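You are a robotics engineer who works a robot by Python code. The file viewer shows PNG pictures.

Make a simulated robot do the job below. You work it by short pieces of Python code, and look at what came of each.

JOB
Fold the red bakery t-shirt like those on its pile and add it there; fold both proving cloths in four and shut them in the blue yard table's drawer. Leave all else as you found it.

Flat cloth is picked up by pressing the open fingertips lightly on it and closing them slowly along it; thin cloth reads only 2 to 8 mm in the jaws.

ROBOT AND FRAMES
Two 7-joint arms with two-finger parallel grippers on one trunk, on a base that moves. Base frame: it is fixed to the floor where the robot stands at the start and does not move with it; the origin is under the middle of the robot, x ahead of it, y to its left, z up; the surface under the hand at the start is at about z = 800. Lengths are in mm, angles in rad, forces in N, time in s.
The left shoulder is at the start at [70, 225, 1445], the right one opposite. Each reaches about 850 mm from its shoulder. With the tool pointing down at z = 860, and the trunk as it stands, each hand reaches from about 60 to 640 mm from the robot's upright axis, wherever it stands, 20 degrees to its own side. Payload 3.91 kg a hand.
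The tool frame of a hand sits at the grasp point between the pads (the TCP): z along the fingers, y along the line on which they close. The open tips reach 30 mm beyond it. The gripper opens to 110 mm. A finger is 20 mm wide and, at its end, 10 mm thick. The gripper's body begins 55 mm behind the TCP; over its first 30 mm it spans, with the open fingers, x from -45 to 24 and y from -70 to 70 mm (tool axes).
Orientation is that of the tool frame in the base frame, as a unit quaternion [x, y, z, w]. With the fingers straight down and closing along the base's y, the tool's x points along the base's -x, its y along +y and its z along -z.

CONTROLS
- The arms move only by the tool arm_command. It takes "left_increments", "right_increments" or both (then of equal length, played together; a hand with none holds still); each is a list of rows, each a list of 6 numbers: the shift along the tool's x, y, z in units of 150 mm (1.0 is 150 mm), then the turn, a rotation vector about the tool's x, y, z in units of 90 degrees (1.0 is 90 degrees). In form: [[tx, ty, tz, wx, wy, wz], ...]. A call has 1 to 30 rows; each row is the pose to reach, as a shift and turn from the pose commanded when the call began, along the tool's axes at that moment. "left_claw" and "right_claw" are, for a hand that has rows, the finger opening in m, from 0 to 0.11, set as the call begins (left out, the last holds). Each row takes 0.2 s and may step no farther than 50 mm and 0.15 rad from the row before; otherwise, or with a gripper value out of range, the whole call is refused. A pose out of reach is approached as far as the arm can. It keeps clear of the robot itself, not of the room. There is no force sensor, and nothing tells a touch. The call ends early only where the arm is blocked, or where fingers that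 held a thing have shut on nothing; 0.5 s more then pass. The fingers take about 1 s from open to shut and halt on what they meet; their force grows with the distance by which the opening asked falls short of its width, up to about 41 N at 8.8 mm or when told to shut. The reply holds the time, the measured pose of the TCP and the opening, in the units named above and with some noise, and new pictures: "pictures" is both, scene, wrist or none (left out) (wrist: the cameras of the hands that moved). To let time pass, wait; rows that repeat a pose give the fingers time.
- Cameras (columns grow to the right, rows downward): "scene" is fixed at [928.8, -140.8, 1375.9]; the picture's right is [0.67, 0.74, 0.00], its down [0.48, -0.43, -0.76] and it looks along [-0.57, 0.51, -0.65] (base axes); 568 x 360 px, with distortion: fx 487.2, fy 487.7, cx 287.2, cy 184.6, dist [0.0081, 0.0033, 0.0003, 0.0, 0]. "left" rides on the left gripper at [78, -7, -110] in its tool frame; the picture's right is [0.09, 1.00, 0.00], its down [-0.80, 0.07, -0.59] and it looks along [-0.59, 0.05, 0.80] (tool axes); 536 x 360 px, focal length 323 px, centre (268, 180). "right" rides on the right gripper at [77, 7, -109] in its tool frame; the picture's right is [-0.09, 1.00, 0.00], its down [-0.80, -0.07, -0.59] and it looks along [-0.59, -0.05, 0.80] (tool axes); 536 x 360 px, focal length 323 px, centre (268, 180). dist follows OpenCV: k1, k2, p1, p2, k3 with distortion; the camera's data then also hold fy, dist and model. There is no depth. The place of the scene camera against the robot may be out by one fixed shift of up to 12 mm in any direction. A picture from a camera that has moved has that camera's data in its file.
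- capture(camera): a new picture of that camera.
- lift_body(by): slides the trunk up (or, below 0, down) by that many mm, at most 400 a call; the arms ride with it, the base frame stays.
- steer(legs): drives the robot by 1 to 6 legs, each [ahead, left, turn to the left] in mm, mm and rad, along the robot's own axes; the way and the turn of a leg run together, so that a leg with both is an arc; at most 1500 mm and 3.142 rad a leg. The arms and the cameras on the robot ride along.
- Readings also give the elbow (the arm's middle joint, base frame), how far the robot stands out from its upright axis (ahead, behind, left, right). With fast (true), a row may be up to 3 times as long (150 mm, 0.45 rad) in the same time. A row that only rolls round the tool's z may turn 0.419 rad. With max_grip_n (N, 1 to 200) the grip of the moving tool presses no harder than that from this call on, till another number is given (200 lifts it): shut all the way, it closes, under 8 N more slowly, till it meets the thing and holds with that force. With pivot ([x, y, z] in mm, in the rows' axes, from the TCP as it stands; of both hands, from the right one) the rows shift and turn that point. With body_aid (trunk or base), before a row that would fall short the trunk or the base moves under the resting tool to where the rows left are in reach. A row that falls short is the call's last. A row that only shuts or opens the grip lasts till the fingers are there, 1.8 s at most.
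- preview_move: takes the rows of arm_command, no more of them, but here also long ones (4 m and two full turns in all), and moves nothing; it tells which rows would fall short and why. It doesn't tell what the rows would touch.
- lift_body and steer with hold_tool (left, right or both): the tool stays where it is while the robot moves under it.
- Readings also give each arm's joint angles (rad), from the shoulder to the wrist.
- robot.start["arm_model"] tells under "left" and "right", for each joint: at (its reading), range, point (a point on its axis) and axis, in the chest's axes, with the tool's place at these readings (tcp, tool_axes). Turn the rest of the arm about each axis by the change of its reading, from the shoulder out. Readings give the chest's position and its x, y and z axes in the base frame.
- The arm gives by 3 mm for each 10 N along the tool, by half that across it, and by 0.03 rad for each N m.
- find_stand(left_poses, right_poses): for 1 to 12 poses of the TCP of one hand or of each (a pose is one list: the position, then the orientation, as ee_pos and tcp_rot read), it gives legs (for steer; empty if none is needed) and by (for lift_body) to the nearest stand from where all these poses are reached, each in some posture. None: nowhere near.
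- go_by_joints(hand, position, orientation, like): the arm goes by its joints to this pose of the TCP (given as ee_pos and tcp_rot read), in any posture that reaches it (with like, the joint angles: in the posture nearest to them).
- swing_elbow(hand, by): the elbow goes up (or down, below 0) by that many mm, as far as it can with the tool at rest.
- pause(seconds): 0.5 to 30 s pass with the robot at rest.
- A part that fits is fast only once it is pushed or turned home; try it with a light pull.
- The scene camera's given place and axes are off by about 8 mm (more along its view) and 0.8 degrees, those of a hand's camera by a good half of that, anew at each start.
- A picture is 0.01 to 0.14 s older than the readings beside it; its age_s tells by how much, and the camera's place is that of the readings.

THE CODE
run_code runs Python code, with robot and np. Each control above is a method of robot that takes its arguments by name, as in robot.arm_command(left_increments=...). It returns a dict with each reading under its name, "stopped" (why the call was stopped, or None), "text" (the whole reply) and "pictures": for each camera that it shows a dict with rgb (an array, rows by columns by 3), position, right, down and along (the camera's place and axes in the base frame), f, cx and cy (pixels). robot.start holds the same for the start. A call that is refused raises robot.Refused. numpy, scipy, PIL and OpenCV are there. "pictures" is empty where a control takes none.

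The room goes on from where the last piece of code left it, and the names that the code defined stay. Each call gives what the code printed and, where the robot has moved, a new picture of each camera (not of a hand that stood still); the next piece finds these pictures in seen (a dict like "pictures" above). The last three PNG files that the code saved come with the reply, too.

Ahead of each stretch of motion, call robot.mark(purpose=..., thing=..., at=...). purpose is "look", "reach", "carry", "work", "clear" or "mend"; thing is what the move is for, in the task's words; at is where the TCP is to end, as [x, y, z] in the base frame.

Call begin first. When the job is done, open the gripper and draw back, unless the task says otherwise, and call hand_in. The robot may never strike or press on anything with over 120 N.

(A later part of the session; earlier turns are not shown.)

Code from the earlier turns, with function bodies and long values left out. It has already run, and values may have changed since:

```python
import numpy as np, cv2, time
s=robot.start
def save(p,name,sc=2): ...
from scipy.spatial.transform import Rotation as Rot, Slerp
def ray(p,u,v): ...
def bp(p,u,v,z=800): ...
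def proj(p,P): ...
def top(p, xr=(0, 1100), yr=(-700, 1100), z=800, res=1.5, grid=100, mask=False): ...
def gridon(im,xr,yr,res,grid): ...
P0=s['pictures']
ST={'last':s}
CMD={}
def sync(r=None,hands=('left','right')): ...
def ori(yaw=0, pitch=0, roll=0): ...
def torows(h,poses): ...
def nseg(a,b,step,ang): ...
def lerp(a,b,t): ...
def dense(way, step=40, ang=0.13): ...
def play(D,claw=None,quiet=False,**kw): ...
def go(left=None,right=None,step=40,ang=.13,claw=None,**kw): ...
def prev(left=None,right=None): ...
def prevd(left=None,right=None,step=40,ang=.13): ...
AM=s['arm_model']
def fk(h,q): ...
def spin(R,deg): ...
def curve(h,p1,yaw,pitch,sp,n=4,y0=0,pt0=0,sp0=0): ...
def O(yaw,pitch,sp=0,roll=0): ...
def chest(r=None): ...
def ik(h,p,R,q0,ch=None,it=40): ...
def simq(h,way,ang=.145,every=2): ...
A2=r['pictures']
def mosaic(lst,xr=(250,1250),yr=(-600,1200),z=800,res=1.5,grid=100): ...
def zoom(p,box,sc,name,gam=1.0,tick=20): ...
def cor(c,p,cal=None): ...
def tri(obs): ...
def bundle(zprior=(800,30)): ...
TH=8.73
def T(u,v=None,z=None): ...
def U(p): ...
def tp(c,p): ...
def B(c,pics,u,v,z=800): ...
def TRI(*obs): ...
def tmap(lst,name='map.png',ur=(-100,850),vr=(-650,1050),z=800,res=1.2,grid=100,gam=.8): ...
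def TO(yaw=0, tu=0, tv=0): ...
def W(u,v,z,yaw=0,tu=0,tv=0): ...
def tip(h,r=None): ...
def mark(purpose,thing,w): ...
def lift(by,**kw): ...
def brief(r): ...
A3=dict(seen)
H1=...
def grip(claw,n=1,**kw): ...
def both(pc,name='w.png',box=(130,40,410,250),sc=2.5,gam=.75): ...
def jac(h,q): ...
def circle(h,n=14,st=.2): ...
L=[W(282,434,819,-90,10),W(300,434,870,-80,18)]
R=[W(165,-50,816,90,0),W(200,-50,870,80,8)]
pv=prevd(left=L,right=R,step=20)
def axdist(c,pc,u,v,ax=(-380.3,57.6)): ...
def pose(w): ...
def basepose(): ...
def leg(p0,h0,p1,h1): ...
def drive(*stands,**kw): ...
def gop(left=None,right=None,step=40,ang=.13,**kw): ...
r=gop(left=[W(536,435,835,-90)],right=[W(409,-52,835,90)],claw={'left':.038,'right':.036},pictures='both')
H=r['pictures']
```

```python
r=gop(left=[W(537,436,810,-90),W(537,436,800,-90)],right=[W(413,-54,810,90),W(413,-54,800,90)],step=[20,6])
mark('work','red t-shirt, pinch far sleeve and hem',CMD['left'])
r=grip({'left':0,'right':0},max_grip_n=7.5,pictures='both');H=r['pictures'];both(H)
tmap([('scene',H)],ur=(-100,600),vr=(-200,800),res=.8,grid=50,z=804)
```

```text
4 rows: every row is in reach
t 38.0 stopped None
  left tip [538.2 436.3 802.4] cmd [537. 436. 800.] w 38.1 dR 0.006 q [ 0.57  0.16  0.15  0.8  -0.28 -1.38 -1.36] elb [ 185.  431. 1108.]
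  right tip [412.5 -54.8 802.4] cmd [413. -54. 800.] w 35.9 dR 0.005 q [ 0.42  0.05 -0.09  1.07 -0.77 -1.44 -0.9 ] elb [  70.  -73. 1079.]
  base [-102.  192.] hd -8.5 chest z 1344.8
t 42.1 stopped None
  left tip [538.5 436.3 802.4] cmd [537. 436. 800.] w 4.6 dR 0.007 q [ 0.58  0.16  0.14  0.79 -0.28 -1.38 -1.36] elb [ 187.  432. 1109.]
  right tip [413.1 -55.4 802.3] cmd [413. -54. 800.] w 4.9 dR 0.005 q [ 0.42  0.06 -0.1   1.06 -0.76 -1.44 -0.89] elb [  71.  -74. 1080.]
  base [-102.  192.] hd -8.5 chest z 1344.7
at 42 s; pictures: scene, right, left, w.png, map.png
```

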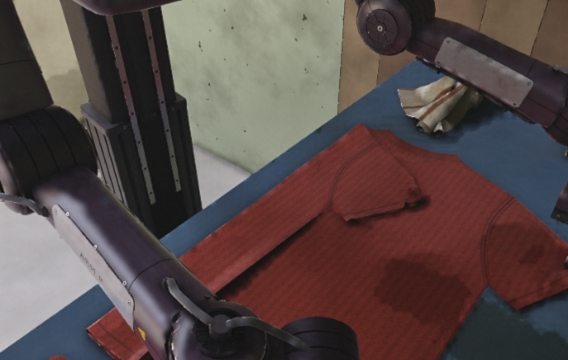

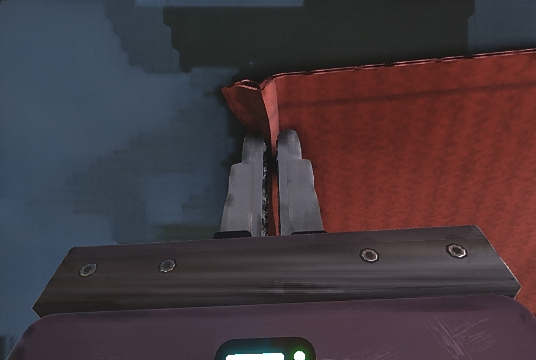

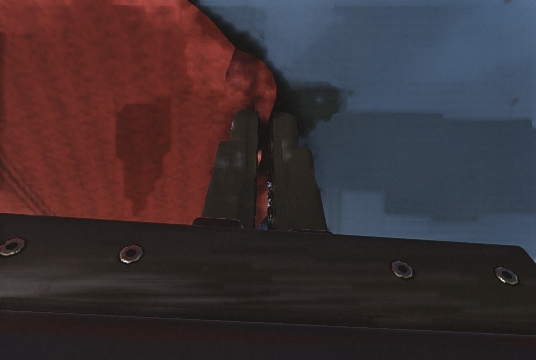

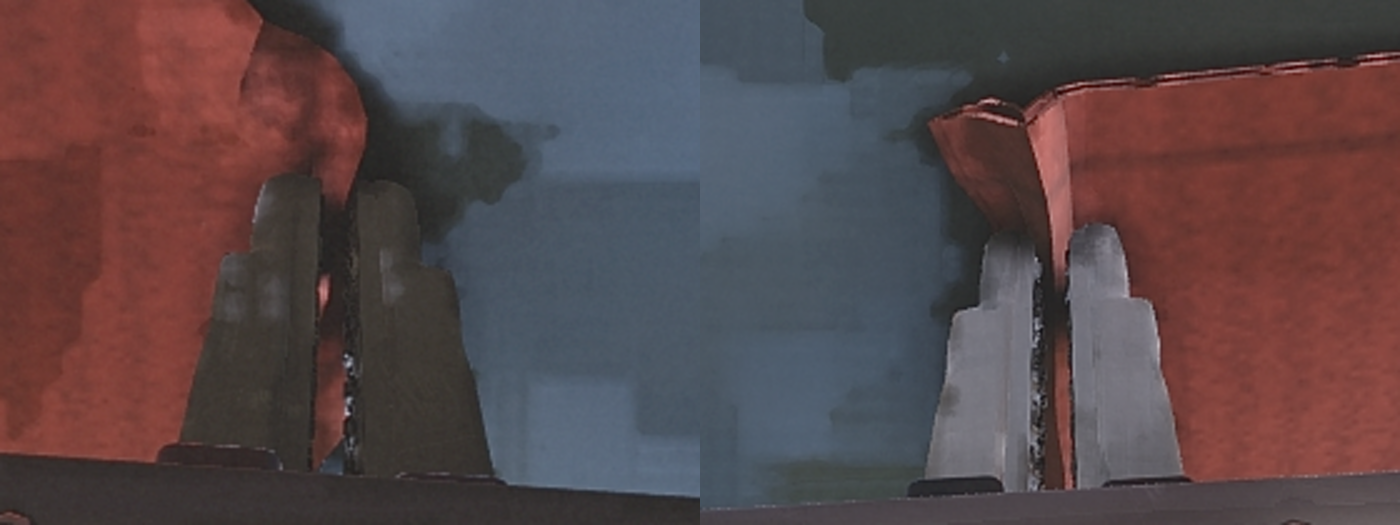

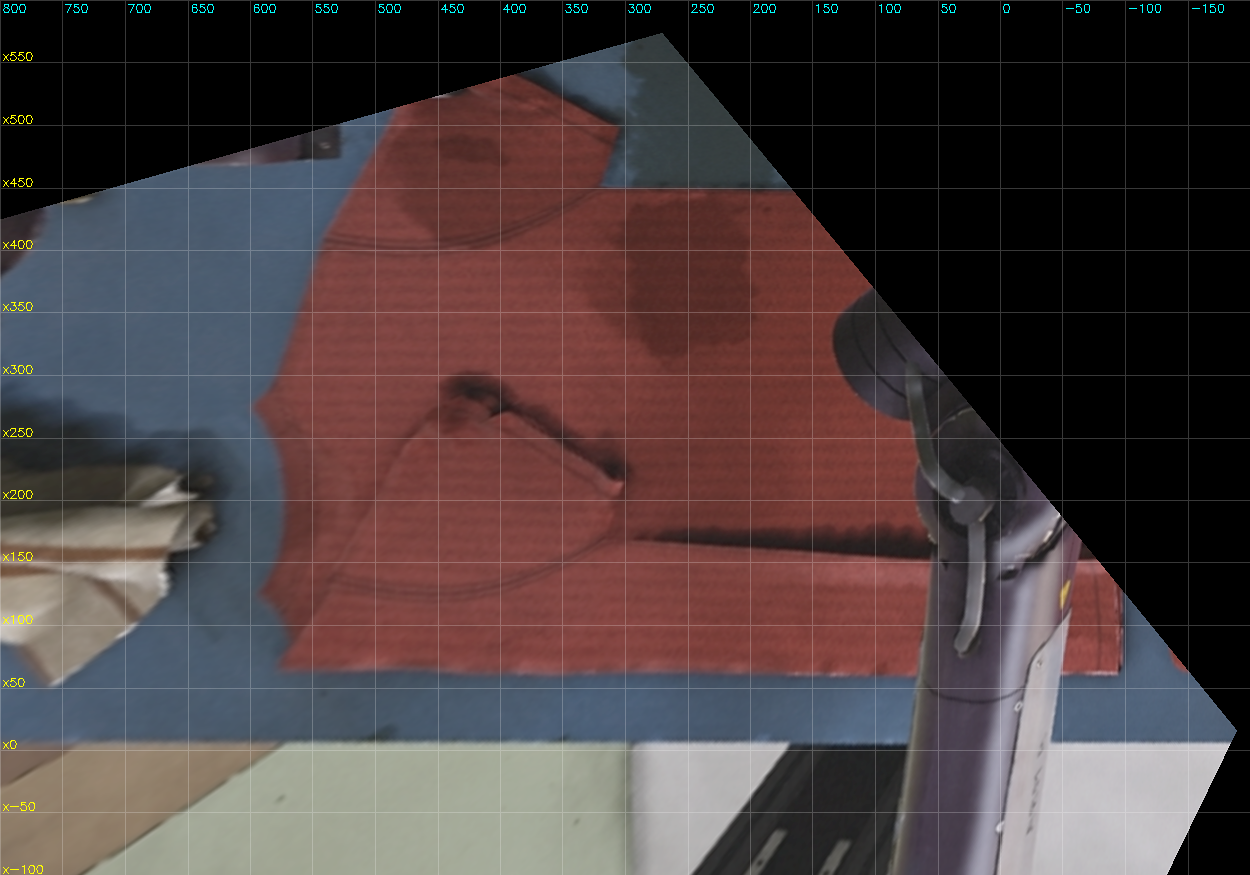

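```python
mark('work','red t-shirt, fold far side in',W(148,436,826,-90,30))
L=[W(528,436,835,-90),W(480,436,900,-90,4),W(402,436,958,-90,12),W(340,436,980,-90,20),W(272,436,953,-90,24),W(200,436,893,-90,28),W(156,436,845,-90,30),W(148,436,828,-90,30)]
R=[W(409,-54,820,90),W(391,-54,846,90,2),W(366,-54,864,90,7),W(340,-54,870,90,14),W(313,-54,863,90,20),W(289,-54,848,90,26),W(274,-54,832,90,30),W(269,-54,824,90,30)]
r=gop(left=L,right=R,step=28,max_grip_n=200,pictures='both');H=r['pictures']
tmap([('scene',H),('right',H)],ur=(-100,600),vr=(-200,800),res=.8,grid=50,z=806)
```

```text
23 rows: every row is in reach
t 50.0 stopped None
  left tip [148.2 435.9 827.6] cmd [148. 436. 828.] w 3.5 dR 0.004 q [-0.02  1.29 -1.65  2.2   0.92 -0.78 -0.53] elb [  42.  687. 1241.]
  right tip [269.6 -53.7 824. ] cmd [269. -54. 824.] w 3.5 dR 0.003 q [-0.36  0.62 -0.39  1.98 -0.18 -0.9  -0.84] elb [-160. -194. 1106.]
  base [-102.  192.] hd -8.5 chest z 1344.3
at 50 s; pictures: scene, right, left, map.png
```

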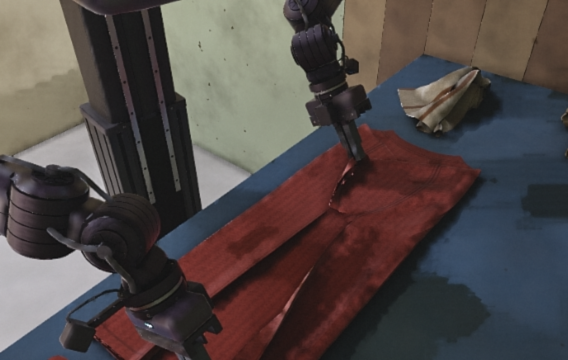

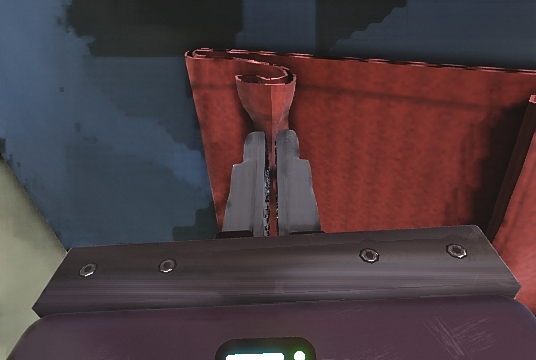

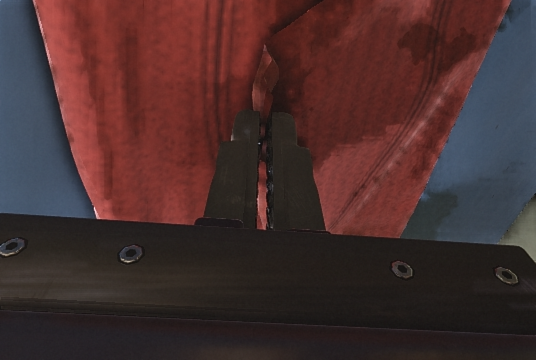

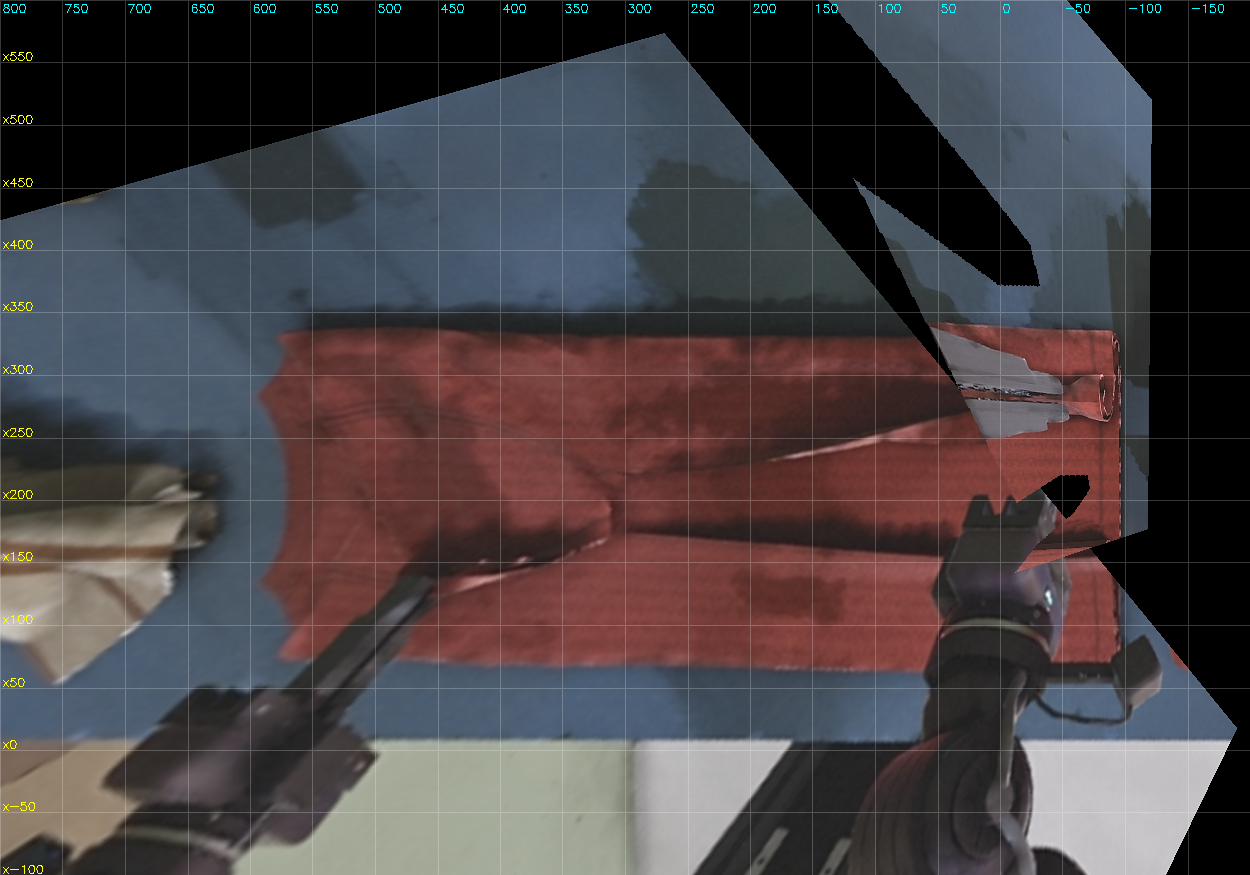

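```python
mark('clear','red t-shirt',W(85,430,880,-90,10))
L=[W(92,436,824,-90,14),W(85,425,885,-90,10)];R=[W(215,-54,818,90,5),W(200,-54,880,80,5)]
pv=prevd(left=L,right=R,step=20)
if 'every row' in pv['text']:
    grip({'left':.04,'right':.04},quiet=True)
    r=go(left=L,right=R,step=20,pictures='both');H=r['pictures']
    tmap([('scene',H),('right',H)],ur=(-100,600),vr=(-200,800),res=.8,grid=50,z=806)
```

```text
8 rows: every row is in reach
t 55.0 stopped None
  left tip [ 85.3 425.8 882.5] cmd [ 85. 425. 885.] w 39.7 dR 0.006 q [ 0.07  1.58 -1.51  2.51  0.08 -0.96  0.09] elb [  50.  704. 1328.]
  right tip [200.4 -54.3 879.6] cmd [200. -54. 880.] w 39.7 dR 0.005 q [-0.43 -0.1   0.09  2.16 -0.5  -1.64 -1.18] elb [-167.    6. 1065.]
  base [-102.  192.] hd -8.5 chest z 1344.5
at 55 s; pictures: scene, right, left, map.png
```

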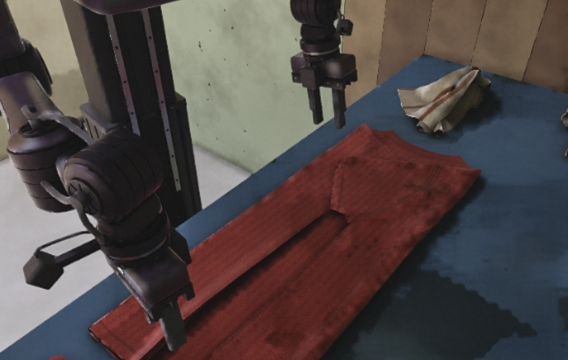

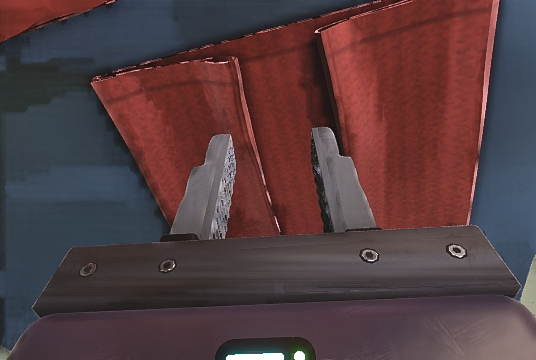

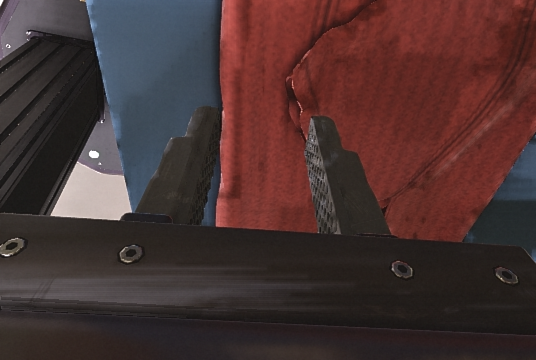

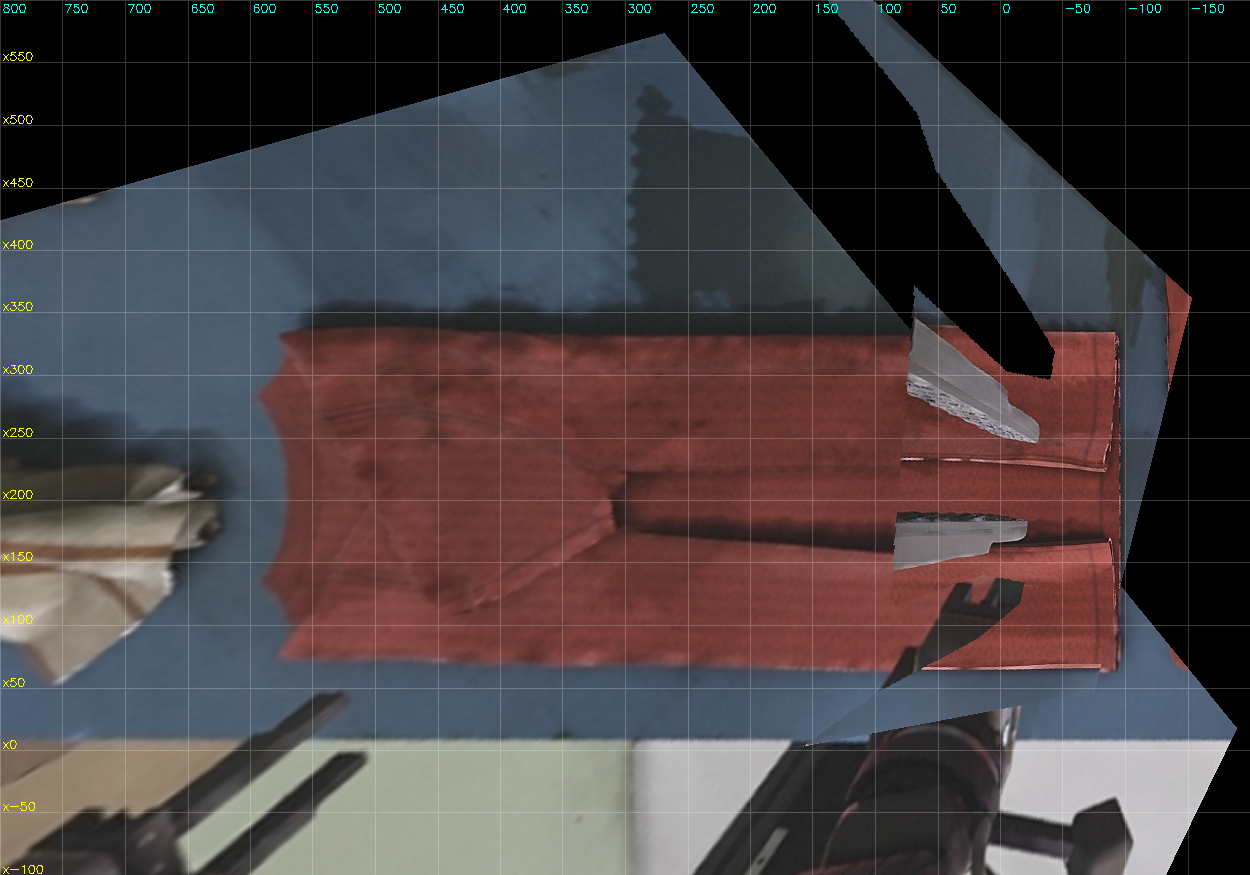

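```python
H3=H
def rod(a,t):
    K=np.array([[0,-a[2],a[1]],[a[2],0,-a[0]],[-a[1],a[0],0]]);return np.eye(3)+np.sin(t)*K+(1-np.cos(t))*K@K
AX={h:np.array(AM[h]['axis'])/np.linalg.norm(AM[h]['axis'],axis=1)[:,None] for h in AM};PT={h:np.array(AM[h]['point']) for h in AM}
def fk2(h,q):
    m=AM[h];R=np.eye(3);t=np.zeros(3);pts=[];axs=[]
    for i in range(7):
        a=AX[h][i];c=PT[h][i];pts.append(R@c+t);axs.append(R@a)
        Ri=rod(a,q[i]-m['at'][i]);t=R@(c-Ri@c)+t;R=R@Ri
    return R@np.array(m['tcp'])+t,R@np.array(m['tool_axes']).T,np.array(pts),np.array(axs)
def ik(h,p,R,q0,ch=None,it=30):
    c,C=ch or chest();pl=C.T@(np.array(p)-c);Rl=C.T@R.as_matrix();q=np.array(q0,float);rg=np.array(AM[h]['range'])
    for k in range(it+1):
        a,B_,pts,axs=fk2(h,q);e=np.r_[(pl-a)/300,cv2.Rodrigues(Rl@B_.T)[0].ravel()]
        if np.linalg.norm(e)<2e-3 or k==it:break
        J=np.vstack([np.cross(axs,a-pts).T/300,axs.T])
        dq=J.T@np.linalg.solve(J@J.T+1e-3*np.eye(6),e)
        lim=((q+dq<rg[:,0])|(q+dq>rg[:,1]))
        if lim.any():
            J[:,lim]*=0.01;dq=J.T@np.linalg.solve(J@J.T+1e-3*np.eye(6),e)
        dq*=min(1,.3/np.abs(dq).max());q=np.clip(q+dq,rg[:,0],rg[:,1])
    return q,np.linalg.norm(e)
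def CH(u,v,hd,z):return T(u,v,z),Rot.from_euler('z',hd+TH,degrees=True).as_matrix()
def spheres(h,q):
    a,B_,pts,_=fk2(h,q);S=[]
    for t in np.linspace(.3,1,5):S.append(np.r_[pts[1]+(pts[3]-pts[1])*t,52])
    for t in np.linspace(0,1,7)[1:]:S.append(np.r_[pts[3]+(pts[4]-pts[3])*t,42])
    S+=[np.r_[pts[5],52],np.r_[pts[6],40]]
    for o,rad in(((0,0,-90),45),((0,50,-75),30),((0,-50,-75),30),((85,0,-118),25),((0,0,-15),22),((0,0,15),18)):S.append(np.r_[a+B_@np.array(o),rad])
    return np.array(S)
def gap(A,B_):return (np.linalg.norm(A[:,None,:3]-B_[None,:,:3],axis=2)-A[:,None,3]-B_[None,:,3]).min()
def trunkgap(S):
    lo=np.array([-200,-65,-1300]);hi=np.array([-55,65,0]);g=[]
    for lo,hi in((lo,hi),(np.array([-150,-135,-330]),np.array([110,135,80]))):
        g.append((np.linalg.norm(S[:,:3]-np.clip(S[:,:3],lo,hi),axis=1)-S[:,3]).min())
    return min(g)
QN={h:np.array(s[h+'_joint angles']) for h in AM};QN['left']=np.array([0,.2,0,1.6,0,-1.5,0]);QN['right']=np.array([0,.2,0,1.6,0,-1.5,0])
def plan(stand,left=None,right=None,q0=None,show=True):
    ch=CH(*stand);way={h:w for h,w in(('left',left),('right',right)) if w};q={h:(q0 or QN)[h] for h in way};worst=1e9;n=len(next(iter(way.values())))
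    for i in range(n):
        E={};g=999;tg=999;cm=False
        k=1 if i==0 else max(nseg(way[h][i-1],way[h][i],50,.2) for h in way)
        for j in range(k):
            for h in way:
                w=way[h][i] if i==0 else lerp(way[h][i-1],way[h][i],(j+1)/k)
                q[h],e=ik(h,*w,q[h],ch,60 if i==0 else 20);E[h]=max(E.get(h,0),e);cm|=abs(q[h][6])<.55 and q[h][5]<-1.68
            S={h:spheres(h,q[h]) for h in way};tg=min(tg,*[trunkgap(S[h]) for h in way])
            if len(way)==2:g=min(g,gap(S['left'],S['right']))
        worst=min(worst,g,tg,-300*max(E.values()) if max(E.values())>.005 else 999,-1 if cm else 999)
        if show:print(i,' | '.join('%s %s e%.2f elb%s'%(h[0],np.round(q[h],1),E[h],np.round(U(ch[0]+ch[1]@fk2(h,q[h])[2][3]),-1).astype(int)) for h in way),'gap %d trunk %d'%(g,tg),'CAM' if cm else '')
    return q,worst
def foldw(u):
    return [W(u,-68,840,0),W(u,-68,800,0),W(u,-20,890,0,0,8),W(u,130,1020,0,0,25)],[W(u,130,1020,0,0,25)]
for st,ride in(((-130,-130,45,1344),250),((-110,-150,55,1344),250),((-130,-130,45,1400),300)):
    print(st);a=foldw(100)[0];b=foldw(299)[0]
    q,_=plan(st,a,b)
    st2=(st[0],st[1]+ride,st[2],st[3])
    f=lambda u:[W(u,130+ride,1020,0,0,25),W(u,470,880,0,0,5),W(u,505,830,0,0,-8),W(u,570,830,0,0,8)]
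    plan(st2,f(104),f(303),q)
```

```text
(-130, -130, 45, 1344)
0 l [-0.   0.  -1.1  1.7 -0.3 -1.7  0.6] e0.00 elb[-230   60 1040] | r [-0.3  0.   0.   2.   0.4 -1.6  0.4] e0.00 elb[  30 -300 1050] gap 23 trunk -42 
1 l [-0.   0.  -1.1  1.6 -0.3 -1.6  0.6] e0.00 elb[-230   70 1040] | r [-0.3 -0.   0.   1.8  0.3 -1.5  0.4] e0.00 elb[  20 -290 1050] gap 18 trunk -39 
2 l [ 0.   0.  -1.1  1.8 -0.3 -1.9  0.6] e0.00 elb[-230   90 1040] | r [-0.3 -0.1  0.   2.1  0.4 -1.7  0.4] e0.00 elb[  20 -270 1050] gap 17 trunk -33 CAM
3 l [ 0.2  0.3 -1.   2.2 -0.2 -2.   0.3] e0.18 elb[-250  180 1060] | r [ 0.1 -0.2 -0.1  2.   0.4 -1.8  0.5] e0.00 elb[  60 -170 1050] gap 26 trunk -18 CAM
0 l [ 0.2  0.3 -1.   2.1 -0.2 -2.   0.3] e0.18 elb[-250  430 1060] | r [ 0.1 -0.2 -0.1  2.   0.4 -1.8  0.5] e0.00 elb[  70   80 1050] gap 68 trunk -19 CAM
1 l [-0.   0.1 -0.4  1.8 -0.1 -1.8 -0.2] e0.06 elb[-240  350 1040] | r [ 0.4 -0.2 -0.3  1.3  0.4 -1.6  0.8] e0.00 elb[ 130  140 1080] gap 47 trunk -6 CAM
2 l [ 0.1 -0.1 -0.1  1.5 -0.2 -1.7 -0.5] e0.00 elb[-180  320 1050] | r [ 0.8 -0.3 -0.3  0.5  0.3 -1.4  0.9] e0.00 elb[ 160  230 1160] gap 47 trunk -7 CAM
3 l [ 0.1  0.1 -0.3  1.5 -0.1 -1.6 -0.4] e0.00 elb[-220  380 1050] | r [ 0.8 -0.3 -0.1  0.5  0.2 -1.2  0.9] e0.00 elb[ 160  230 1160] gap 47 trunk 12 
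(-110, -150, 55, 1344)
0 l [-0.1 -0.  -1.1  1.7 -0.5 -1.7  0.6] e0.00 elb[-240   20 1040] | r [-0.5 -0.   0.1  2.1  0.4 -1.6  0.4] e0.00 elb[  40 -310 1070] gap 26 trunk -42 
1 l [-0.   0.  -1.2  1.6 -0.5 -1.6  0.6] e0.00 elb[-240   30 1040] | r [-0.4 -0.1  0.1  1.9  0.4 -1.5  0.4] e0.00 elb[  30 -300 1060] gap 21 trunk -39 
2 l [-0.   0.  -1.1  1.8 -0.5 -1.9  0.6] e0.00 elb[-240   30 1040] | r [-0.4 -0.1  0.1  2.2  0.4 -1.7  0.4] e0.00 elb[  40 -290 1060] gap 21 trunk -37 
3 l [ 0.4  0.3 -1.2  2.1  0.2 -2.   0. ] e0.12 elb[-240  180 1080] | r [-0.  -0.1 -0.   2.2  0.4 -1.8  0.6] e0.00 elb[  90 -190 1050] gap 29 trunk -22 CAM
0 l [ 0.4  0.3 -1.2  2.1  0.2 -2.   0. ] e0.12 elb[-240  430 1080] | r [-0.  -0.1 -0.   2.2  0.4 -1.8  0.6] e0.00 elb[  90   60 1050] gap 63 trunk -3 CAM
1 l [ 0.1  0.  -0.6  1.7  0.  -1.7 -0.4] e0.01 elb[-230  320 1050] | r [ 0.3 -0.1 -0.2  1.4  0.4 -1.6  0.8] e0.00 elb[ 150  130 1070] gap 47 trunk 8 CAM
2 l [ 0.2 -0.2 -0.2  1.4 -0.  -1.7 -0.7] e0.00 elb[-170  310 1060] | r [ 0.6 -0.2 -0.3  0.8  0.4 -1.6  0.9] e0.00 elb[ 180  210 1120] gap 47 trunk -8 CAM
3 l [ 0.2  0.  -0.4  1.4  0.  -1.5 -0.5] e0.00 elb[-200  350 1060] | r [ 0.6 -0.2 -0.1  0.8  0.3 -1.3  0.9] e0.00 elb[ 160  220 1120] gap 47 trunk 16 
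(-130, -130, 45, 1400)
0 l [ 0.   0.  -1.1  1.5 -0.3 -1.5  0.6] e0.00 elb[-230   70 1100] | r [-0.3 -0.   0.   1.8  0.3 -1.5  0.4] e0.00 elb[  20 -280 1110] gap 16 trunk -36 
1 l [ 0.   0.  -1.2  1.4 -0.2 -1.4  0.6] e0.00 elb[-220   80 1100] | r [-0.3 -0.1  0.1  1.7  0.3 -1.4  0.4] e0.00 elb[  20 -270 1110] gap 16 trunk -29 
2 l [ 0.1  0.1 -1.2  1.7 -0.3 -1.7  0.6] e0.00 elb[-230  100 1100] | r [-0.3 -0.1  0.1  1.9  0.3 -1.5  0.4] e0.00 elb[  10 -260 1110] gap 7 trunk -25 
3 l [ 0.4  0.3 -1.2  2.   0.2 -2.   0.2] e0.05 elb[-220  210 1130] | r [-0.  -0.3 -0.1  2.   0.4 -1.7  0.4] e0.00 elb[  30 -170 1110] gap 11 trunk -42 CAM
0 l [ 0.4  0.3 -1.2  2.   0.2 -2.   0.2] e0.04 elb[-210  510 1130] | r [-0.  -0.3 -0.   2.   0.3 -1.7  0.4] e0.00 elb[  30  130 1110] gap 30 trunk -42 CAM
1 l [-0.   0.1 -0.7  1.7  0.2 -1.6 -0.3] e0.00 elb[-250  400 1100] | r [ 0.2 -0.1 -0.3  1.3  0.4 -1.5  0.7] e0.00 elb[ 110  150 1120] gap 34 trunk -20 CAM
2 l [-0.  -0.1 -0.3  1.5  0.1 -1.5 -0.6] e0.00 elb[-200  350 1100] | r [ 0.6 -0.2 -0.3  0.6  0.4 -1.4  0.8] e0.00 elb[ 150  240 1170] gap 47 trunk -4 
3 l [ 0.1  0.1 -0.5  1.5  0.2 -1.4 -0.5] e0.00 elb[-230  410 1100] | r [ 0.6 -0.3 -0.1  0.6  0.2 -1.1  0.8] e0.00 elb[ 140  250 1180] gap 47 trunk 12
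at 55 s; pictures: none, as the robot has not moved
```

```python
def trunkgap(S):
    g=[]
    for lo,hi in((np.array([-195,-62,-1300]),np.array([-55,62,0])),(np.array([-150,-120,-180]),np.array([130,120,80]))):
        g.append((np.linalg.norm(S[:,:3]-np.clip(S[:,:3],lo,hi),axis=1)-S[:,3]).min())
    return min(g)
import itertools
res=[];t0=time.time()
for u0,v0,hd,z,ride,tul in itertools.product((-130,-190),(-130,-180),(45,60),(1344,1400),(260,),(0,15)):
    a=[W(100,-68,800,0),W(100,-20,890,0,tul*.5,10),W(100,110,1000,0,tul,25)];b=[W(299,-68,800,0),W(299,-20,890,0,0,5),W(299,110,1000,0,0,12)]
    q,w1=plan((u0,v0,hd,z),a,b,show=False)
    a=[W(102,110+ride,1000,0,tul,25),W(104,470,880,0,tul*.3,8),W(105,505,830,0,0,0)];b=[W(301,110+ride,1000,0,0,12),W(303,470,880,0,0,5),W(304,505,830,0,0,0)]
    q,w2=plan((u0,v0+ride,hd,z),a,b,q,show=False)
    print(u0,v0,hd,z,ride,tul,round(w1),round(w2))
print(time.time()-t0)
```

```text
-130 -130 45 1344 260 0 -45 -45
-130 -130 45 1344 260 15 -1 -1
-130 -130 45 1400 260 0 -5 -4
-130 -130 45 1400 260 15 -1 15
-130 -130 60 1344 260 0 -27 -27
-130 -130 60 1344 260 15 -3 -1
-130 -130 60 1400 260 0 -13 -1
-130 -130 60 1400 260 15 -1 30
-130 -180 45 1344 260 0 -30 -29
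-130 -180 45 1344 260 15 -1 -1
-130 -180 45 1400 260 0 -1 -23
-130 -180 45 1400 260 15 -1 -23
-130 -180 60 1344 260 0 -13 -13
-130 -180 60 1344 260 15 -1 -1
-130 -180 60 1400 260 0 -1 -1
-130 -180 60 1400 260 15 -1 23
-190 -130 45 1344 260 0 -34 -33
-190 -130 45 1344 260 15 -1 -1
-190 -130 45 1400 260 0 -13 -5
-190 -130 45 1400 260 15 -1 -5
-190 -130 60 1344 260 0 -22 -12
-190 -130 60 1344 260 15 -20 -1
-190 -130 60 1400 260 0 -31 -2
-190 -130 60 1400 260 15 -21 -1
-190 -180 45 1344 260 0 -22 -21
-190 -180 45 1344 260 15 -1 -21
-190 -180 45 1400 260 0 -1 -95
-190 -180 45 1400 260 15 -1 -95
-190 -180 60 1344 260 0 -5 -1
-190 -180 60 1344 260 15 -5 -1
-190 -180 60 1400 260 0 -12 -1
-190 -180 60 1400 260 15 -12 -1
0.8709299564361572
at 55 s; pictures: none, as the robot has not moved
```

```python
st=(-130,-150,55,1400);ride=270
FA=[W(100,-68,800,0),W(100,-20,890,-15,5,10),W(100,110,1000,-30,12,25)];FB=[W(299,-68,800,0),W(299,-20,890,-8,0,5),W(299,110,1000,-8,0,12)]
q,w1=plan(st,FA,FB)
a=[W(102,110+ride,1000,-30,12,25),W(104,470,880,-15,4,8),W(105,505,830,0,0,0),W(105,570,830,0,0,10),W(105,535,800,0),W(105,520,950,-15,8,25),W(105,500,1160,-20,15,55)]
b=[W(301,110+ride,1000,-8,0,12),W(303,470,880,0,0,5),W(304,505,830,0,0,0),W(304,570,830,0,0,10),W(304,535,800,0),W(304,520,950,0,0,25),W(304,500,1160,0,0,50)]
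q,w2=plan((st[0],st[1]+ride,55,1400),a,b,q)
tmap([('left',H1),('right',P0),('left',H3),('scene',H3)],ur=(-900,300),vr=(-900,1100),z=0,res=2,gam=.6)
```

```text
0 l [ 0.  -0.1 -1.2  1.3 -0.1 -1.4  0.3] e0.00 elb[-240   30 1100] | r [-0.3 -0.2  0.3  1.7  0.3 -1.4  0.3] e0.00 elb[  10 -260 1110] gap 14 trunk 26 
1 l [ 0.2  0.1 -1.3  1.7 -0.1 -1.6  0.2] e0.00 elb[-250   80 1110] | r [-0.3 -0.1  0.1  2.   0.4 -1.6  0.5] e0.00 elb[  30 -270 1110] gap 10 trunk 26 
2 l [ 0.3  0.3 -1.2  2.  -0.3 -1.8  0. ] e0.00 elb[-270  160 1130] | r [ 0.   0.  -0.1  2.   0.5 -1.8  0.7] e0.00 elb[ 100 -210 1100] gap 26 trunk 43 CAM
0 l [ 0.3  0.3 -1.2  2.  -0.3 -1.8  0. ] e0.00 elb[-270  430 1130] | r [ 0.   0.  -0.1  2.   0.5 -1.8  0.7] e0.00 elb[ 110   60 1100] gap 63 trunk 54 CAM
1 l [ 0.1  0.1 -0.7  1.6 -0.3 -1.5 -0.3] e0.00 elb[-260  350 1100] | r [ 0.3 -0.1 -0.1  1.3  0.4 -1.5  0.7] e0.00 elb[ 120  150 1120] gap 55 trunk 32 CAM
2 l [ 0.2 -0.1 -0.4  1.3 -0.2 -1.5 -0.3] e0.00 elb[-210  350 1110] | r [ 0.5 -0.2 -0.1  0.8  0.4 -1.3  0.8] e0.00 elb[ 140  200 1150] gap 47 trunk 29 
3 l [ 0.3  0.  -0.6  1.2 -0.1 -1.4 -0.3] e0.00 elb[-220  390 1120] | r [ 0.6 -0.2  0.   0.6  0.2 -1.1  0.8] e0.00 elb[ 150  240 1170] gap 47 trunk 27 
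4 l [ 0.3 -0.1 -0.4  1.1 -0.2 -1.3 -0.3] e0.00 elb[-200  370 1120] | r [ 0.8 -0.2 -0.   0.3  0.3 -1.1  0.9] e0.00 elb[ 170  260 1200] gap 47 trunk 33 
5 l [ 0.3  0.3 -0.9  1.8 -0.1 -1.5 -0.2] e0.00 elb[-280  430 1130] | r [ 0.2 -0.3  0.1  1.5  0.3 -1.4  0.5] e0.00 elb[  60  160 1130] gap 51 trunk -6 
6 l [ 1.   0.4 -1.5  2.2 -0.  -2.   0.1] e0.02 elb[-230  550 1240] | r [ 0.3 -0.4  0.5  1.9 -1.5 -1.3  2. ] e0.10 elb[  60  190 1140] gap 52 trunk -18 CAM
at 55 s; pictures: map.png
```

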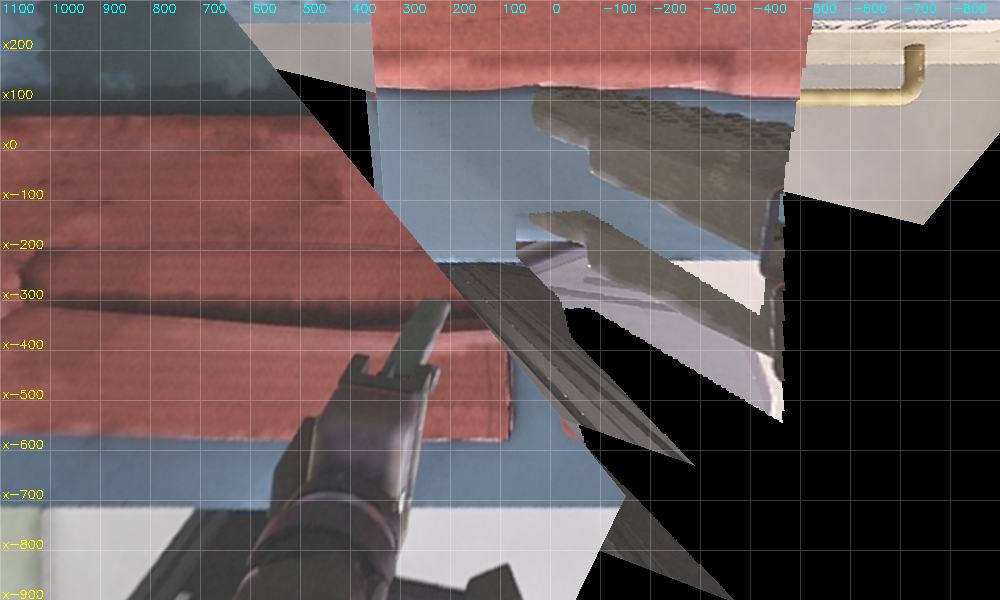

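```python
for hd,q5 in((55,.9),(65,.9)):
    st=(-125,-150,hd,1400);ride=280
    FA=[W(100,-68,800,0),W(100,-20,890,-5,3,5),W(100,110,1000,-10,8,12)];FB=[W(299,-68,800,180),W(299,-20,890,180,3,5),W(299,110,1000,180,6,12)]
    q,w1=plan(st,FA,FB,{'left':[0,0,-1.2,1.3,q5,-1.4,-.7],'right':[-.3,0,.2,1.7,-.5,-1.4,-1.8]})
    a=[W(102,110+ride,1000,-10,8,12),W(104,470,880,-5,4,8),W(105,505,830,0,0,0),W(105,570,830,0,0,10),W(105,535,800,0),W(105,535,950,-5,4,5),W(105,535,1160,-10,10,15)]
    b=[W(301,110+ride,1000,180,6,12),W(303,470,880,180,0,5),W(304,505,830,180,0,0),W(304,570,830,180,0,10),W(304,535,800,180),W(304,535,950,180,4,5),W(304,535,1160,180,10,17)]
    q,w2=plan((st[0],st[1]+ride,hd,1400),a,b,q)
```

```text
0 l [-0.1 -0.2 -1.2  1.3  0.8 -1.3 -0.6] e0.00 elb[-230  -40 1110] | r [-0.4  0.   0.3  1.7 -0.6 -1.3 -1.9] e0.00 elb[  60 -310 1110] gap 74 trunk 1 
1 l [ 0.2 -0.  -1.5  1.6  1.1 -1.6 -0.7] e0.00 elb[-220   60 1110] | r [-0.3 -0.1  0.3  2.  -0.6 -1.5 -1.9] e0.00 elb[  30 -270 1110] gap 63 trunk 14 
2 l [ 0.5  0.2 -1.5  1.9  1.1 -1.9 -0.7] e0.00 elb[-230  190 1150] | r [-0.  -0.2  0.1  2.  -0.6 -1.7 -1.8] e0.00 elb[  60 -190 1100] gap 69 trunk 24 
0 l [ 0.5  0.2 -1.5  1.9  1.1 -1.9 -0.7] e0.00 elb[-230  460 1150] | r [-0.  -0.2  0.1  2.  -0.6 -1.7 -1.8] e0.00 elb[  60   90 1100] gap 95 trunk 24 
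1 l [ 0.1 -0.1 -0.8  1.5  1.1 -1.5 -1.3] e0.00 elb[-220  330 1100] | r [ 0.2 -0.  -0.   1.3 -0.5 -1.5 -1.6] e0.00 elb[ 140  130 1110] gap 104 trunk 31 
2 l [ 0.2 -0.2 -0.5  1.2  0.9 -1.4 -1.3] e0.00 elb[-170  320 1120] | r [ 0.5 -0.  -0.2  0.9 -0.4 -1.4 -1.6] e0.00 elb[ 180  180 1140] gap 94 trunk 0 
3 l [ 0.2 -0.2 -0.5  1.1  0.8 -1.2 -1.3] e0.00 elb[-170  340 1120] | r [ 0.6 -0.1 -0.2  0.7 -0.3 -1.1 -1.7] e0.00 elb[ 190  210 1160] gap 94 trunk 2 
4 l [ 0.2 -0.3 -0.3  1.   0.7 -1.3 -1.3] e0.00 elb[-150  330 1120] | r [ 0.7 -0.1 -0.3  0.5 -0.3 -1.2 -1.7] e0.00 elb[ 190  230 1180] gap 94 trunk -6 
5 l [ 0.3  0.  -0.8  1.6  1.  -1.8 -1.3] e0.00 elb[-210  390 1120] | r [ 0.4 -0.1 -0.1  1.3 -0.4 -1.6 -1.6] e0.00 elb[ 160  180 1140] gap 94 trunk 7 
6 l [ 0.3  0.1 -0.6  2.1  0.1 -2.  -0.6] e0.09 elb[-210  410 1120] | r [ 0.5 -0.2 -0.   1.8 -0.5 -2.  -1.7] e0.00 elb[ 140  220 1150] gap 94 trunk 23 
0 l [-0.1 -0.3 -1.3  1.2  0.8 -1.3 -0.7] e0.00 elb[-230  -60 1120] | r [-0.5 -0.1  0.5  1.8 -0.6 -1.3 -1.9] e0.00 elb[  50 -290 1120] gap 68 trunk -8 
1 l [ 0.1 -0.1 -1.5  1.5  1.  -1.6 -0.7] e0.00 elb[-240   20 1110] | r [-0.4 -0.3  0.6  2.  -0.7 -1.5 -1.9] e0.00 elb[  10 -240 1120] gap 47 trunk 2 
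2 l [ 0.5  0.1 -1.5  1.8  1.  -1.9 -0.8] e0.00 elb[-250  130 1140] | r [-0.1 -0.3  0.4  2.1 -0.7 -1.7 -1.8] e0.00 elb[  40 -160 1110] gap 54 trunk 5 
0 l [ 0.5  0.1 -1.5  1.8  1.  -1.9 -0.8] e0.00 elb[-240  410 1130] | r [-0.1 -0.3  0.4  2.1 -0.7 -1.7 -1.8] e0.00 elb[  40  120 1110] gap 80 trunk 8 
1 l [ 0.1 -0.2 -0.9  1.4  0.9 -1.4 -1.2] e0.00 elb[-220  310 1110] | r [ 0.1 -0.   0.2  1.5 -0.6 -1.5 -1.6] e0.00 elb[ 130  140 1100] gap 94 trunk 12 
2 l [ 0.2 -0.3 -0.6  1.   0.7 -1.4 -1.2] e0.00 elb[-170  310 1130] | r [ 0.3  0.1  0.   1.1 -0.5 -1.4 -1.6] e0.00 elb[ 180  180 1120] gap 95 trunk -17 
3 l [ 0.3 -0.3 -0.6  1.   0.7 -1.2 -1.2] e0.00 elb[-170  340 1140] | r [ 0.4  0.1 -0.   1.  -0.4 -1.2 -1.6] e0.00 elb[ 180  210 1130] gap 95 trunk -14 
4 l [ 0.3 -0.4 -0.4  0.8  0.6 -1.2 -1.2] e0.00 elb[-150  330 1140] | r [ 0.4  0.1 -0.1  0.8 -0.4 -1.3 -1.6] e0.00 elb[ 190  220 1140] gap 95 trunk -22 
5 l [ 0.3 -0.1 -0.8  1.4  0.9 -1.7 -1.3] e0.00 elb[-210  360 1120] | r [ 0.3 -0.   0.1  1.5 -0.5 -1.7 -1.5] e0.00 elb[ 150  190 1120] gap 94 trunk -11 
6 l [ 0.4 -0.2 -0.6  1.9 -0.1 -2.  -0.6] e0.05 elb[-200  370 1130] | r [ 0.4 -0.1  0.1  1.9 -0.3 -2.  -1.8] e0.00 elb[ 150  230 1130] gap 94 trunk 16
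at 55 s; pictures: none, as the robot has not moved
```

```python
def margin(h,q):
    return min((q[5]+2.007)*200,(q[1]+.4)*150,(q[3]-.45)*150,(2.513-q[3])*200,(3.0-abs(q[6]))*150,max((q[5]+1.68)*200,(abs(q[6])-.6)*150))
def plan(stand,left=None,right=None,q0=None,show=True):
    ch=CH(*stand);way={h:w for h,w in(('left',left),('right',right)) if w};q={h:(q0 or QN)[h] for h in way};worst=1e9;n=len(next(iter(way.values())))
    for i in range(n):
        E={};g=999;tg=999;mg=999
        k=1 if i==0 else max(nseg(way[h][i-1],way[h][i],70,.25) for h in way)
        for j in range(k):
            for h in way:
                w=way[h][i] if i==0 else lerp(way[h][i-1],way[h][i],(j+1)/k)
                q[h],e=ik(h,*w,q[h],ch,40 if i==0 else 12);E[h]=max(E.get(h,0),e);mg=min(mg,margin(h,q[h]))
            S={h:spheres(h,q[h]) for h in way};tg=min(tg,*[trunkgap(S[h]) for h in way])
            if len(way)==2:g=min(g,gap(S['left'],S['right']))
        worst=min(worst,min(g,tg,mg)-(300*max(E.values()) if max(E.values())>.005 else 0))
        if show:print(i,' | '.join('%s %s e%.2f elb%s'%(h[0],np.round(q[h],1),E[h],np.round(U(ch[0]+ch[1]@fk2(h,q[h])[2][3]),-1).astype(int)) for h in way),'gap %d trunk %d joint %d'%(g,tg,mg))
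    return q,worst
def search(f,lo,hi,x0,secs=25,seed=0):
    rs=np.random.RandomState(seed);lo,hi,x=map(lambda a:np.array(a,float),(lo,hi,x0));b=f(x);t0=time.time();n=0
    while time.time()-t0<secs:
        y=np.clip(x+(hi-lo)*rs.randn(len(x))*rs.choice([.05,.12,.3])*(rs.rand(len(x))<.5),lo,hi);c=f(y);n+=1
        if c>=b:x,b=y,c
    print(n,'tries',np.round(x,1),round(b,1));return x
def hf(x,show=False):
    u0,v0,hd,z,ride,tl,tr,al,ar,vl,vr,yl=x
    a=[W(100,-68,804,0,tl),W(100,-20,890,yl/2,tl+al/2,vl/2),W(100,90,990,yl,tl+al,vl)];b=[W(299,-68,804,180,tr),W(299,-20,890,180,tr+ar/2,vr/2),W(299,90,990,180,tr+ar,vr)]
    q,w1=plan((u0,v0,hd,z),a,b,{'left':[0,0.3,-1.,1.5,0.1,-1.2,0],'right':[-.3,0.2,.2,1.7,-.8,-1.4,-1.8]},show)
    a=[W(102,90+ride,990,yl,tl+al,vl),W(104,470,880,yl/2,tl+al/2,vl/2),W(105,505,830,0,tl),W(105,570,830,0,tl),W(105,535,804,0,tl)]
    b=[W(301,90+ride,990,180,tr+ar,vr),W(303,470,880,180,tr+ar/2,vr/2),W(304,505,830,180,tr),W(304,570,830,180,tr,8),W(304,535,804,180,tr)]
    q,w2=plan((u0,v0+ride,hd,z),a,b,q,show);dz=1445-z
    q,w3=plan((u0,v0+ride,hd,1445),[W(105,535,804+dz,0,tl),W(105,535,1160,yl,tl+al,vl)],[W(304,535,804+dz,180,tr),W(304,535,1160,180,tr+ar,vr)],q,show)
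    return min(w1,w2,w3)
x=search(hf,[-320,-160,10,1250,150,0,0,0,0,0,0,-25],[-110,50,70,1445,310,20,20,12,12,40,40,0],[-180,-130,40,1380,300,20,15,10,5,20,20,-15]);hf(x,True)
```

```text
795 tries [-110.  -160.    64.5 1424.8  280.5   20.    14.6   11.9    7.9   32.2   25.6   -9. ] 55.0
0 l [-0.1  0.1 -1.3  1.5  0.2 -0.9  0. ] e0.00 elb[-310  -10 1130] | r [-0.6  0.5 -0.2  1.8 -0.1 -1.1 -1.5] e0.00 elb[ 200 -380 1200] gap 112 trunk 58 joint 80
1 l [ 0.2  0.2 -1.8  1.7  0.8 -1.1 -0.2] e0.00 elb[-300   80 1140] | r [-0.7  0.6 -0.2  2.1  0.  -1.  -1.4] e0.00 elb[ 220 -400 1230] gap 110 trunk 64 joint 86
2 l [ 0.8  0.1 -2.2  1.9  1.5 -1.4 -0.4] e0.00 elb[-210  190 1210] | r [-0.5  0.7 -0.3  2.2  0.1 -1.1 -1.5] e0.00 elb[ 250 -360 1210] gap 108 trunk 55 joint 58
0 l [ 0.8  0.1 -2.2  1.9  1.4 -1.4 -0.4] e0.00 elb[-210  470 1210] | r [-0.5  0.7 -0.3  2.2  0.1 -1.1 -1.5] e0.00 elb[ 250  -80 1200] gap 108 trunk 55 joint 58
1 l [ 0.2  0.4 -1.1  1.6 -0.1 -0.9  0. ] e0.00 elb[-340  370 1150] | r [ 0.   0.4 -0.5  1.6  0.  -1.2 -1.5] e0.00 elb[ 220   70 1140] gap 108 trunk 79 joint 96
2 l [ 0.2  0.1 -0.6  1.2 -0.7 -0.9  0.2] e0.00 elb[-270  360 1140] | r [ 0.3  0.2 -0.4  1.1 -0.1 -1.3 -1.6] e0.00 elb[ 210  160 1150] gap 111 trunk 59 joint 79
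3 l [ 0.4  0.1 -0.6  1.  -0.7 -0.8  0.1] e0.00 elb[-250  400 1150] | r [ 0.4  0.1 -0.5  0.9 -0.  -1.1 -1.6] e0.00 elb[ 200  200 1160] gap 114 trunk 56 joint 69
4 l [ 0.3  0.1 -0.6  1.1 -0.6 -0.8  0.1] e0.00 elb[-250  380 1150] | r [ 0.5  0.1 -0.5  0.8 -0.  -1.2 -1.6] e0.00 elb[ 200  210 1160] gap 112 trunk 56 joint 54
0 l [ 0.3  0.1 -0.6  1.1 -0.6 -0.8  0.1] e0.00 elb[-250  380 1170] | r [ 0.5  0.1 -0.5  0.8 -0.  -1.2 -1.6] e0.00 elb[ 200  210 1180] gap 112 trunk 56 joint 54
1 l [ 0.3  0.4 -0.8  2.2 -0.5 -1.4  0.2] e0.00 elb[-330  410 1180] | r [ 0.2  0.3 -0.3  2.  -0.1 -1.7 -1.6] e0.00 elb[ 230  130 1170] gap 108 trunk 65 joint 56
at 55 s; pictures: none, as the robot has not moved
```

```python
print(hf([-118,-150,58,1445,290,20,15,8,5,28,22,-5]))
mark('reach','red t-shirt, hem corners',W(100,-68,804,0,20))
lift(100);drive((-118,-150,58))
L=[W(60,-50,900,-10,20),W(100,-66,845,0,20)];R=[W(295,-50,900,170,15),W(299,-66,845,180,15)]
prevd(left=L,right=R)
def curq():return {h:ST['last'][h+'_joint angles'] for h in('left','right')}
def curst():
    p,h=basepose();return (p[0],p[1],h,ST['last']['chest position'][2])
def sim(left=None,right=None):return plan(curst(),[CMD['left']]+left if left else None,[CMD['right']]+right if right else None,curq())
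sim(L,R);
```

```text
21.788174705803517
t 60.1 stopped None
  left tip [-258.8  125.1  982.2] cmd [-258.8  125.1  982.2] w 39.7 dR 0.000 q [ 0.13  1.58 -1.56  2.51  0.07 -0.96  0.1 ] elb [-525.  208. 1428.]
  right tip [225.7  29.  979.4] cmd [225.7  29.  979.4] w 39.7 dR 0.000 q [-0.42 -0.11  0.09  2.15 -0.52 -1.64 -1.16] elb [  16. -279. 1164.]
  base [-129. -141.] hd 56.5 chest z 1444.4
12 rows: every row is in reach
0 l [ 0.2  1.6 -1.5  2.5 -0.  -0.9  0.2] e0.00 elb[-530  210 1430] | r [-0.4 -0.1  0.1  2.1 -0.5 -1.7 -1.2] e0.00 elb[  20 -280 1160] gap 367 trunk 37 joint 2
1 l [ 0.2  0.4 -1.6  1.8 -0.  -1.2  0.5] e0.00 elb[-320  130 1160] | r [-0.5  0.5 -0.1  2.  -0.5 -1.3 -1.1] e0.00 elb[ 160 -380 1200] gap 143 trunk 47 joint 11
2 l [ 0.2  0.2 -1.5  1.5  0.  -1.   0.5] e0.00 elb[-280  100 1150] | r [-0.4  0.7 -0.3  1.8 -0.4 -1.1 -1.2] e0.00 elb[ 210 -380 1220] gap 111 trunk 62 joint 87
at 60 s; pictures: scene, right, left
```

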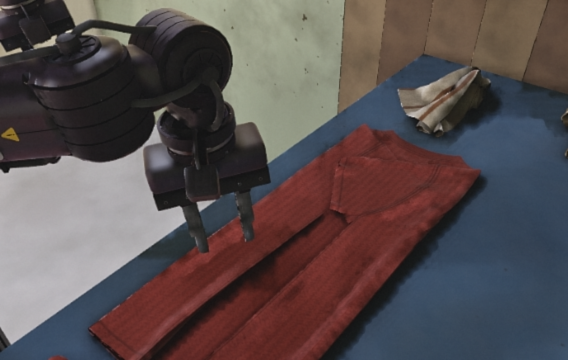

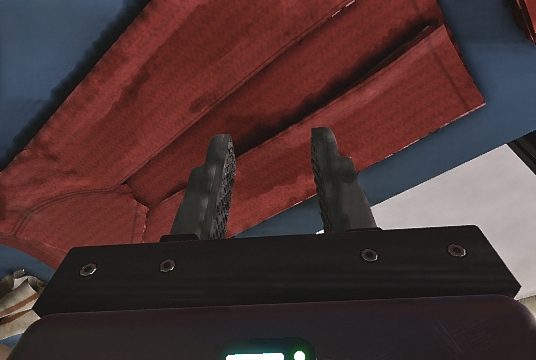

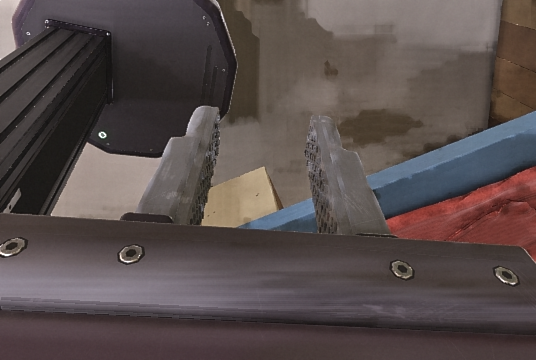

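```python
G1=dict(seen)
L=[W(60,-50,900,-10,20),W(108,-64,840,0,20)];R=[W(287,-50,900,170,15),W(293,-64,840,180,15)]
r=gop(left=L,right=R,claw={'left':.046,'right':.046},pictures='both');H=r['pictures']
tmap([('scene',H),('right',H),('left',H)],ur=(0,400),vr=(-250,150),res=.5,grid=50,z=806)
```

```text
12 rows: every row is in reach
t 63.7 stopped None
  left tip [110.1 -65.2 840.6] cmd [108. -64. 840.] w 45.6 dR 0.004 q [ 0.09  0.15 -1.48  1.49  0.13 -1.03  0.38] elb [-282.   78. 1146.]
  right tip [293.9 -65.8 839.4] cmd [293. -64. 840.] w 45.6 dR 0.005 q [-0.43  0.7  -0.35  1.81 -0.37 -1.1  -1.17] elb [ 212. -379. 1224.]
  base [-128. -141.] hd 56.5 chest z 1444.4
at 64 s; pictures: scene, right, left, map.png
```

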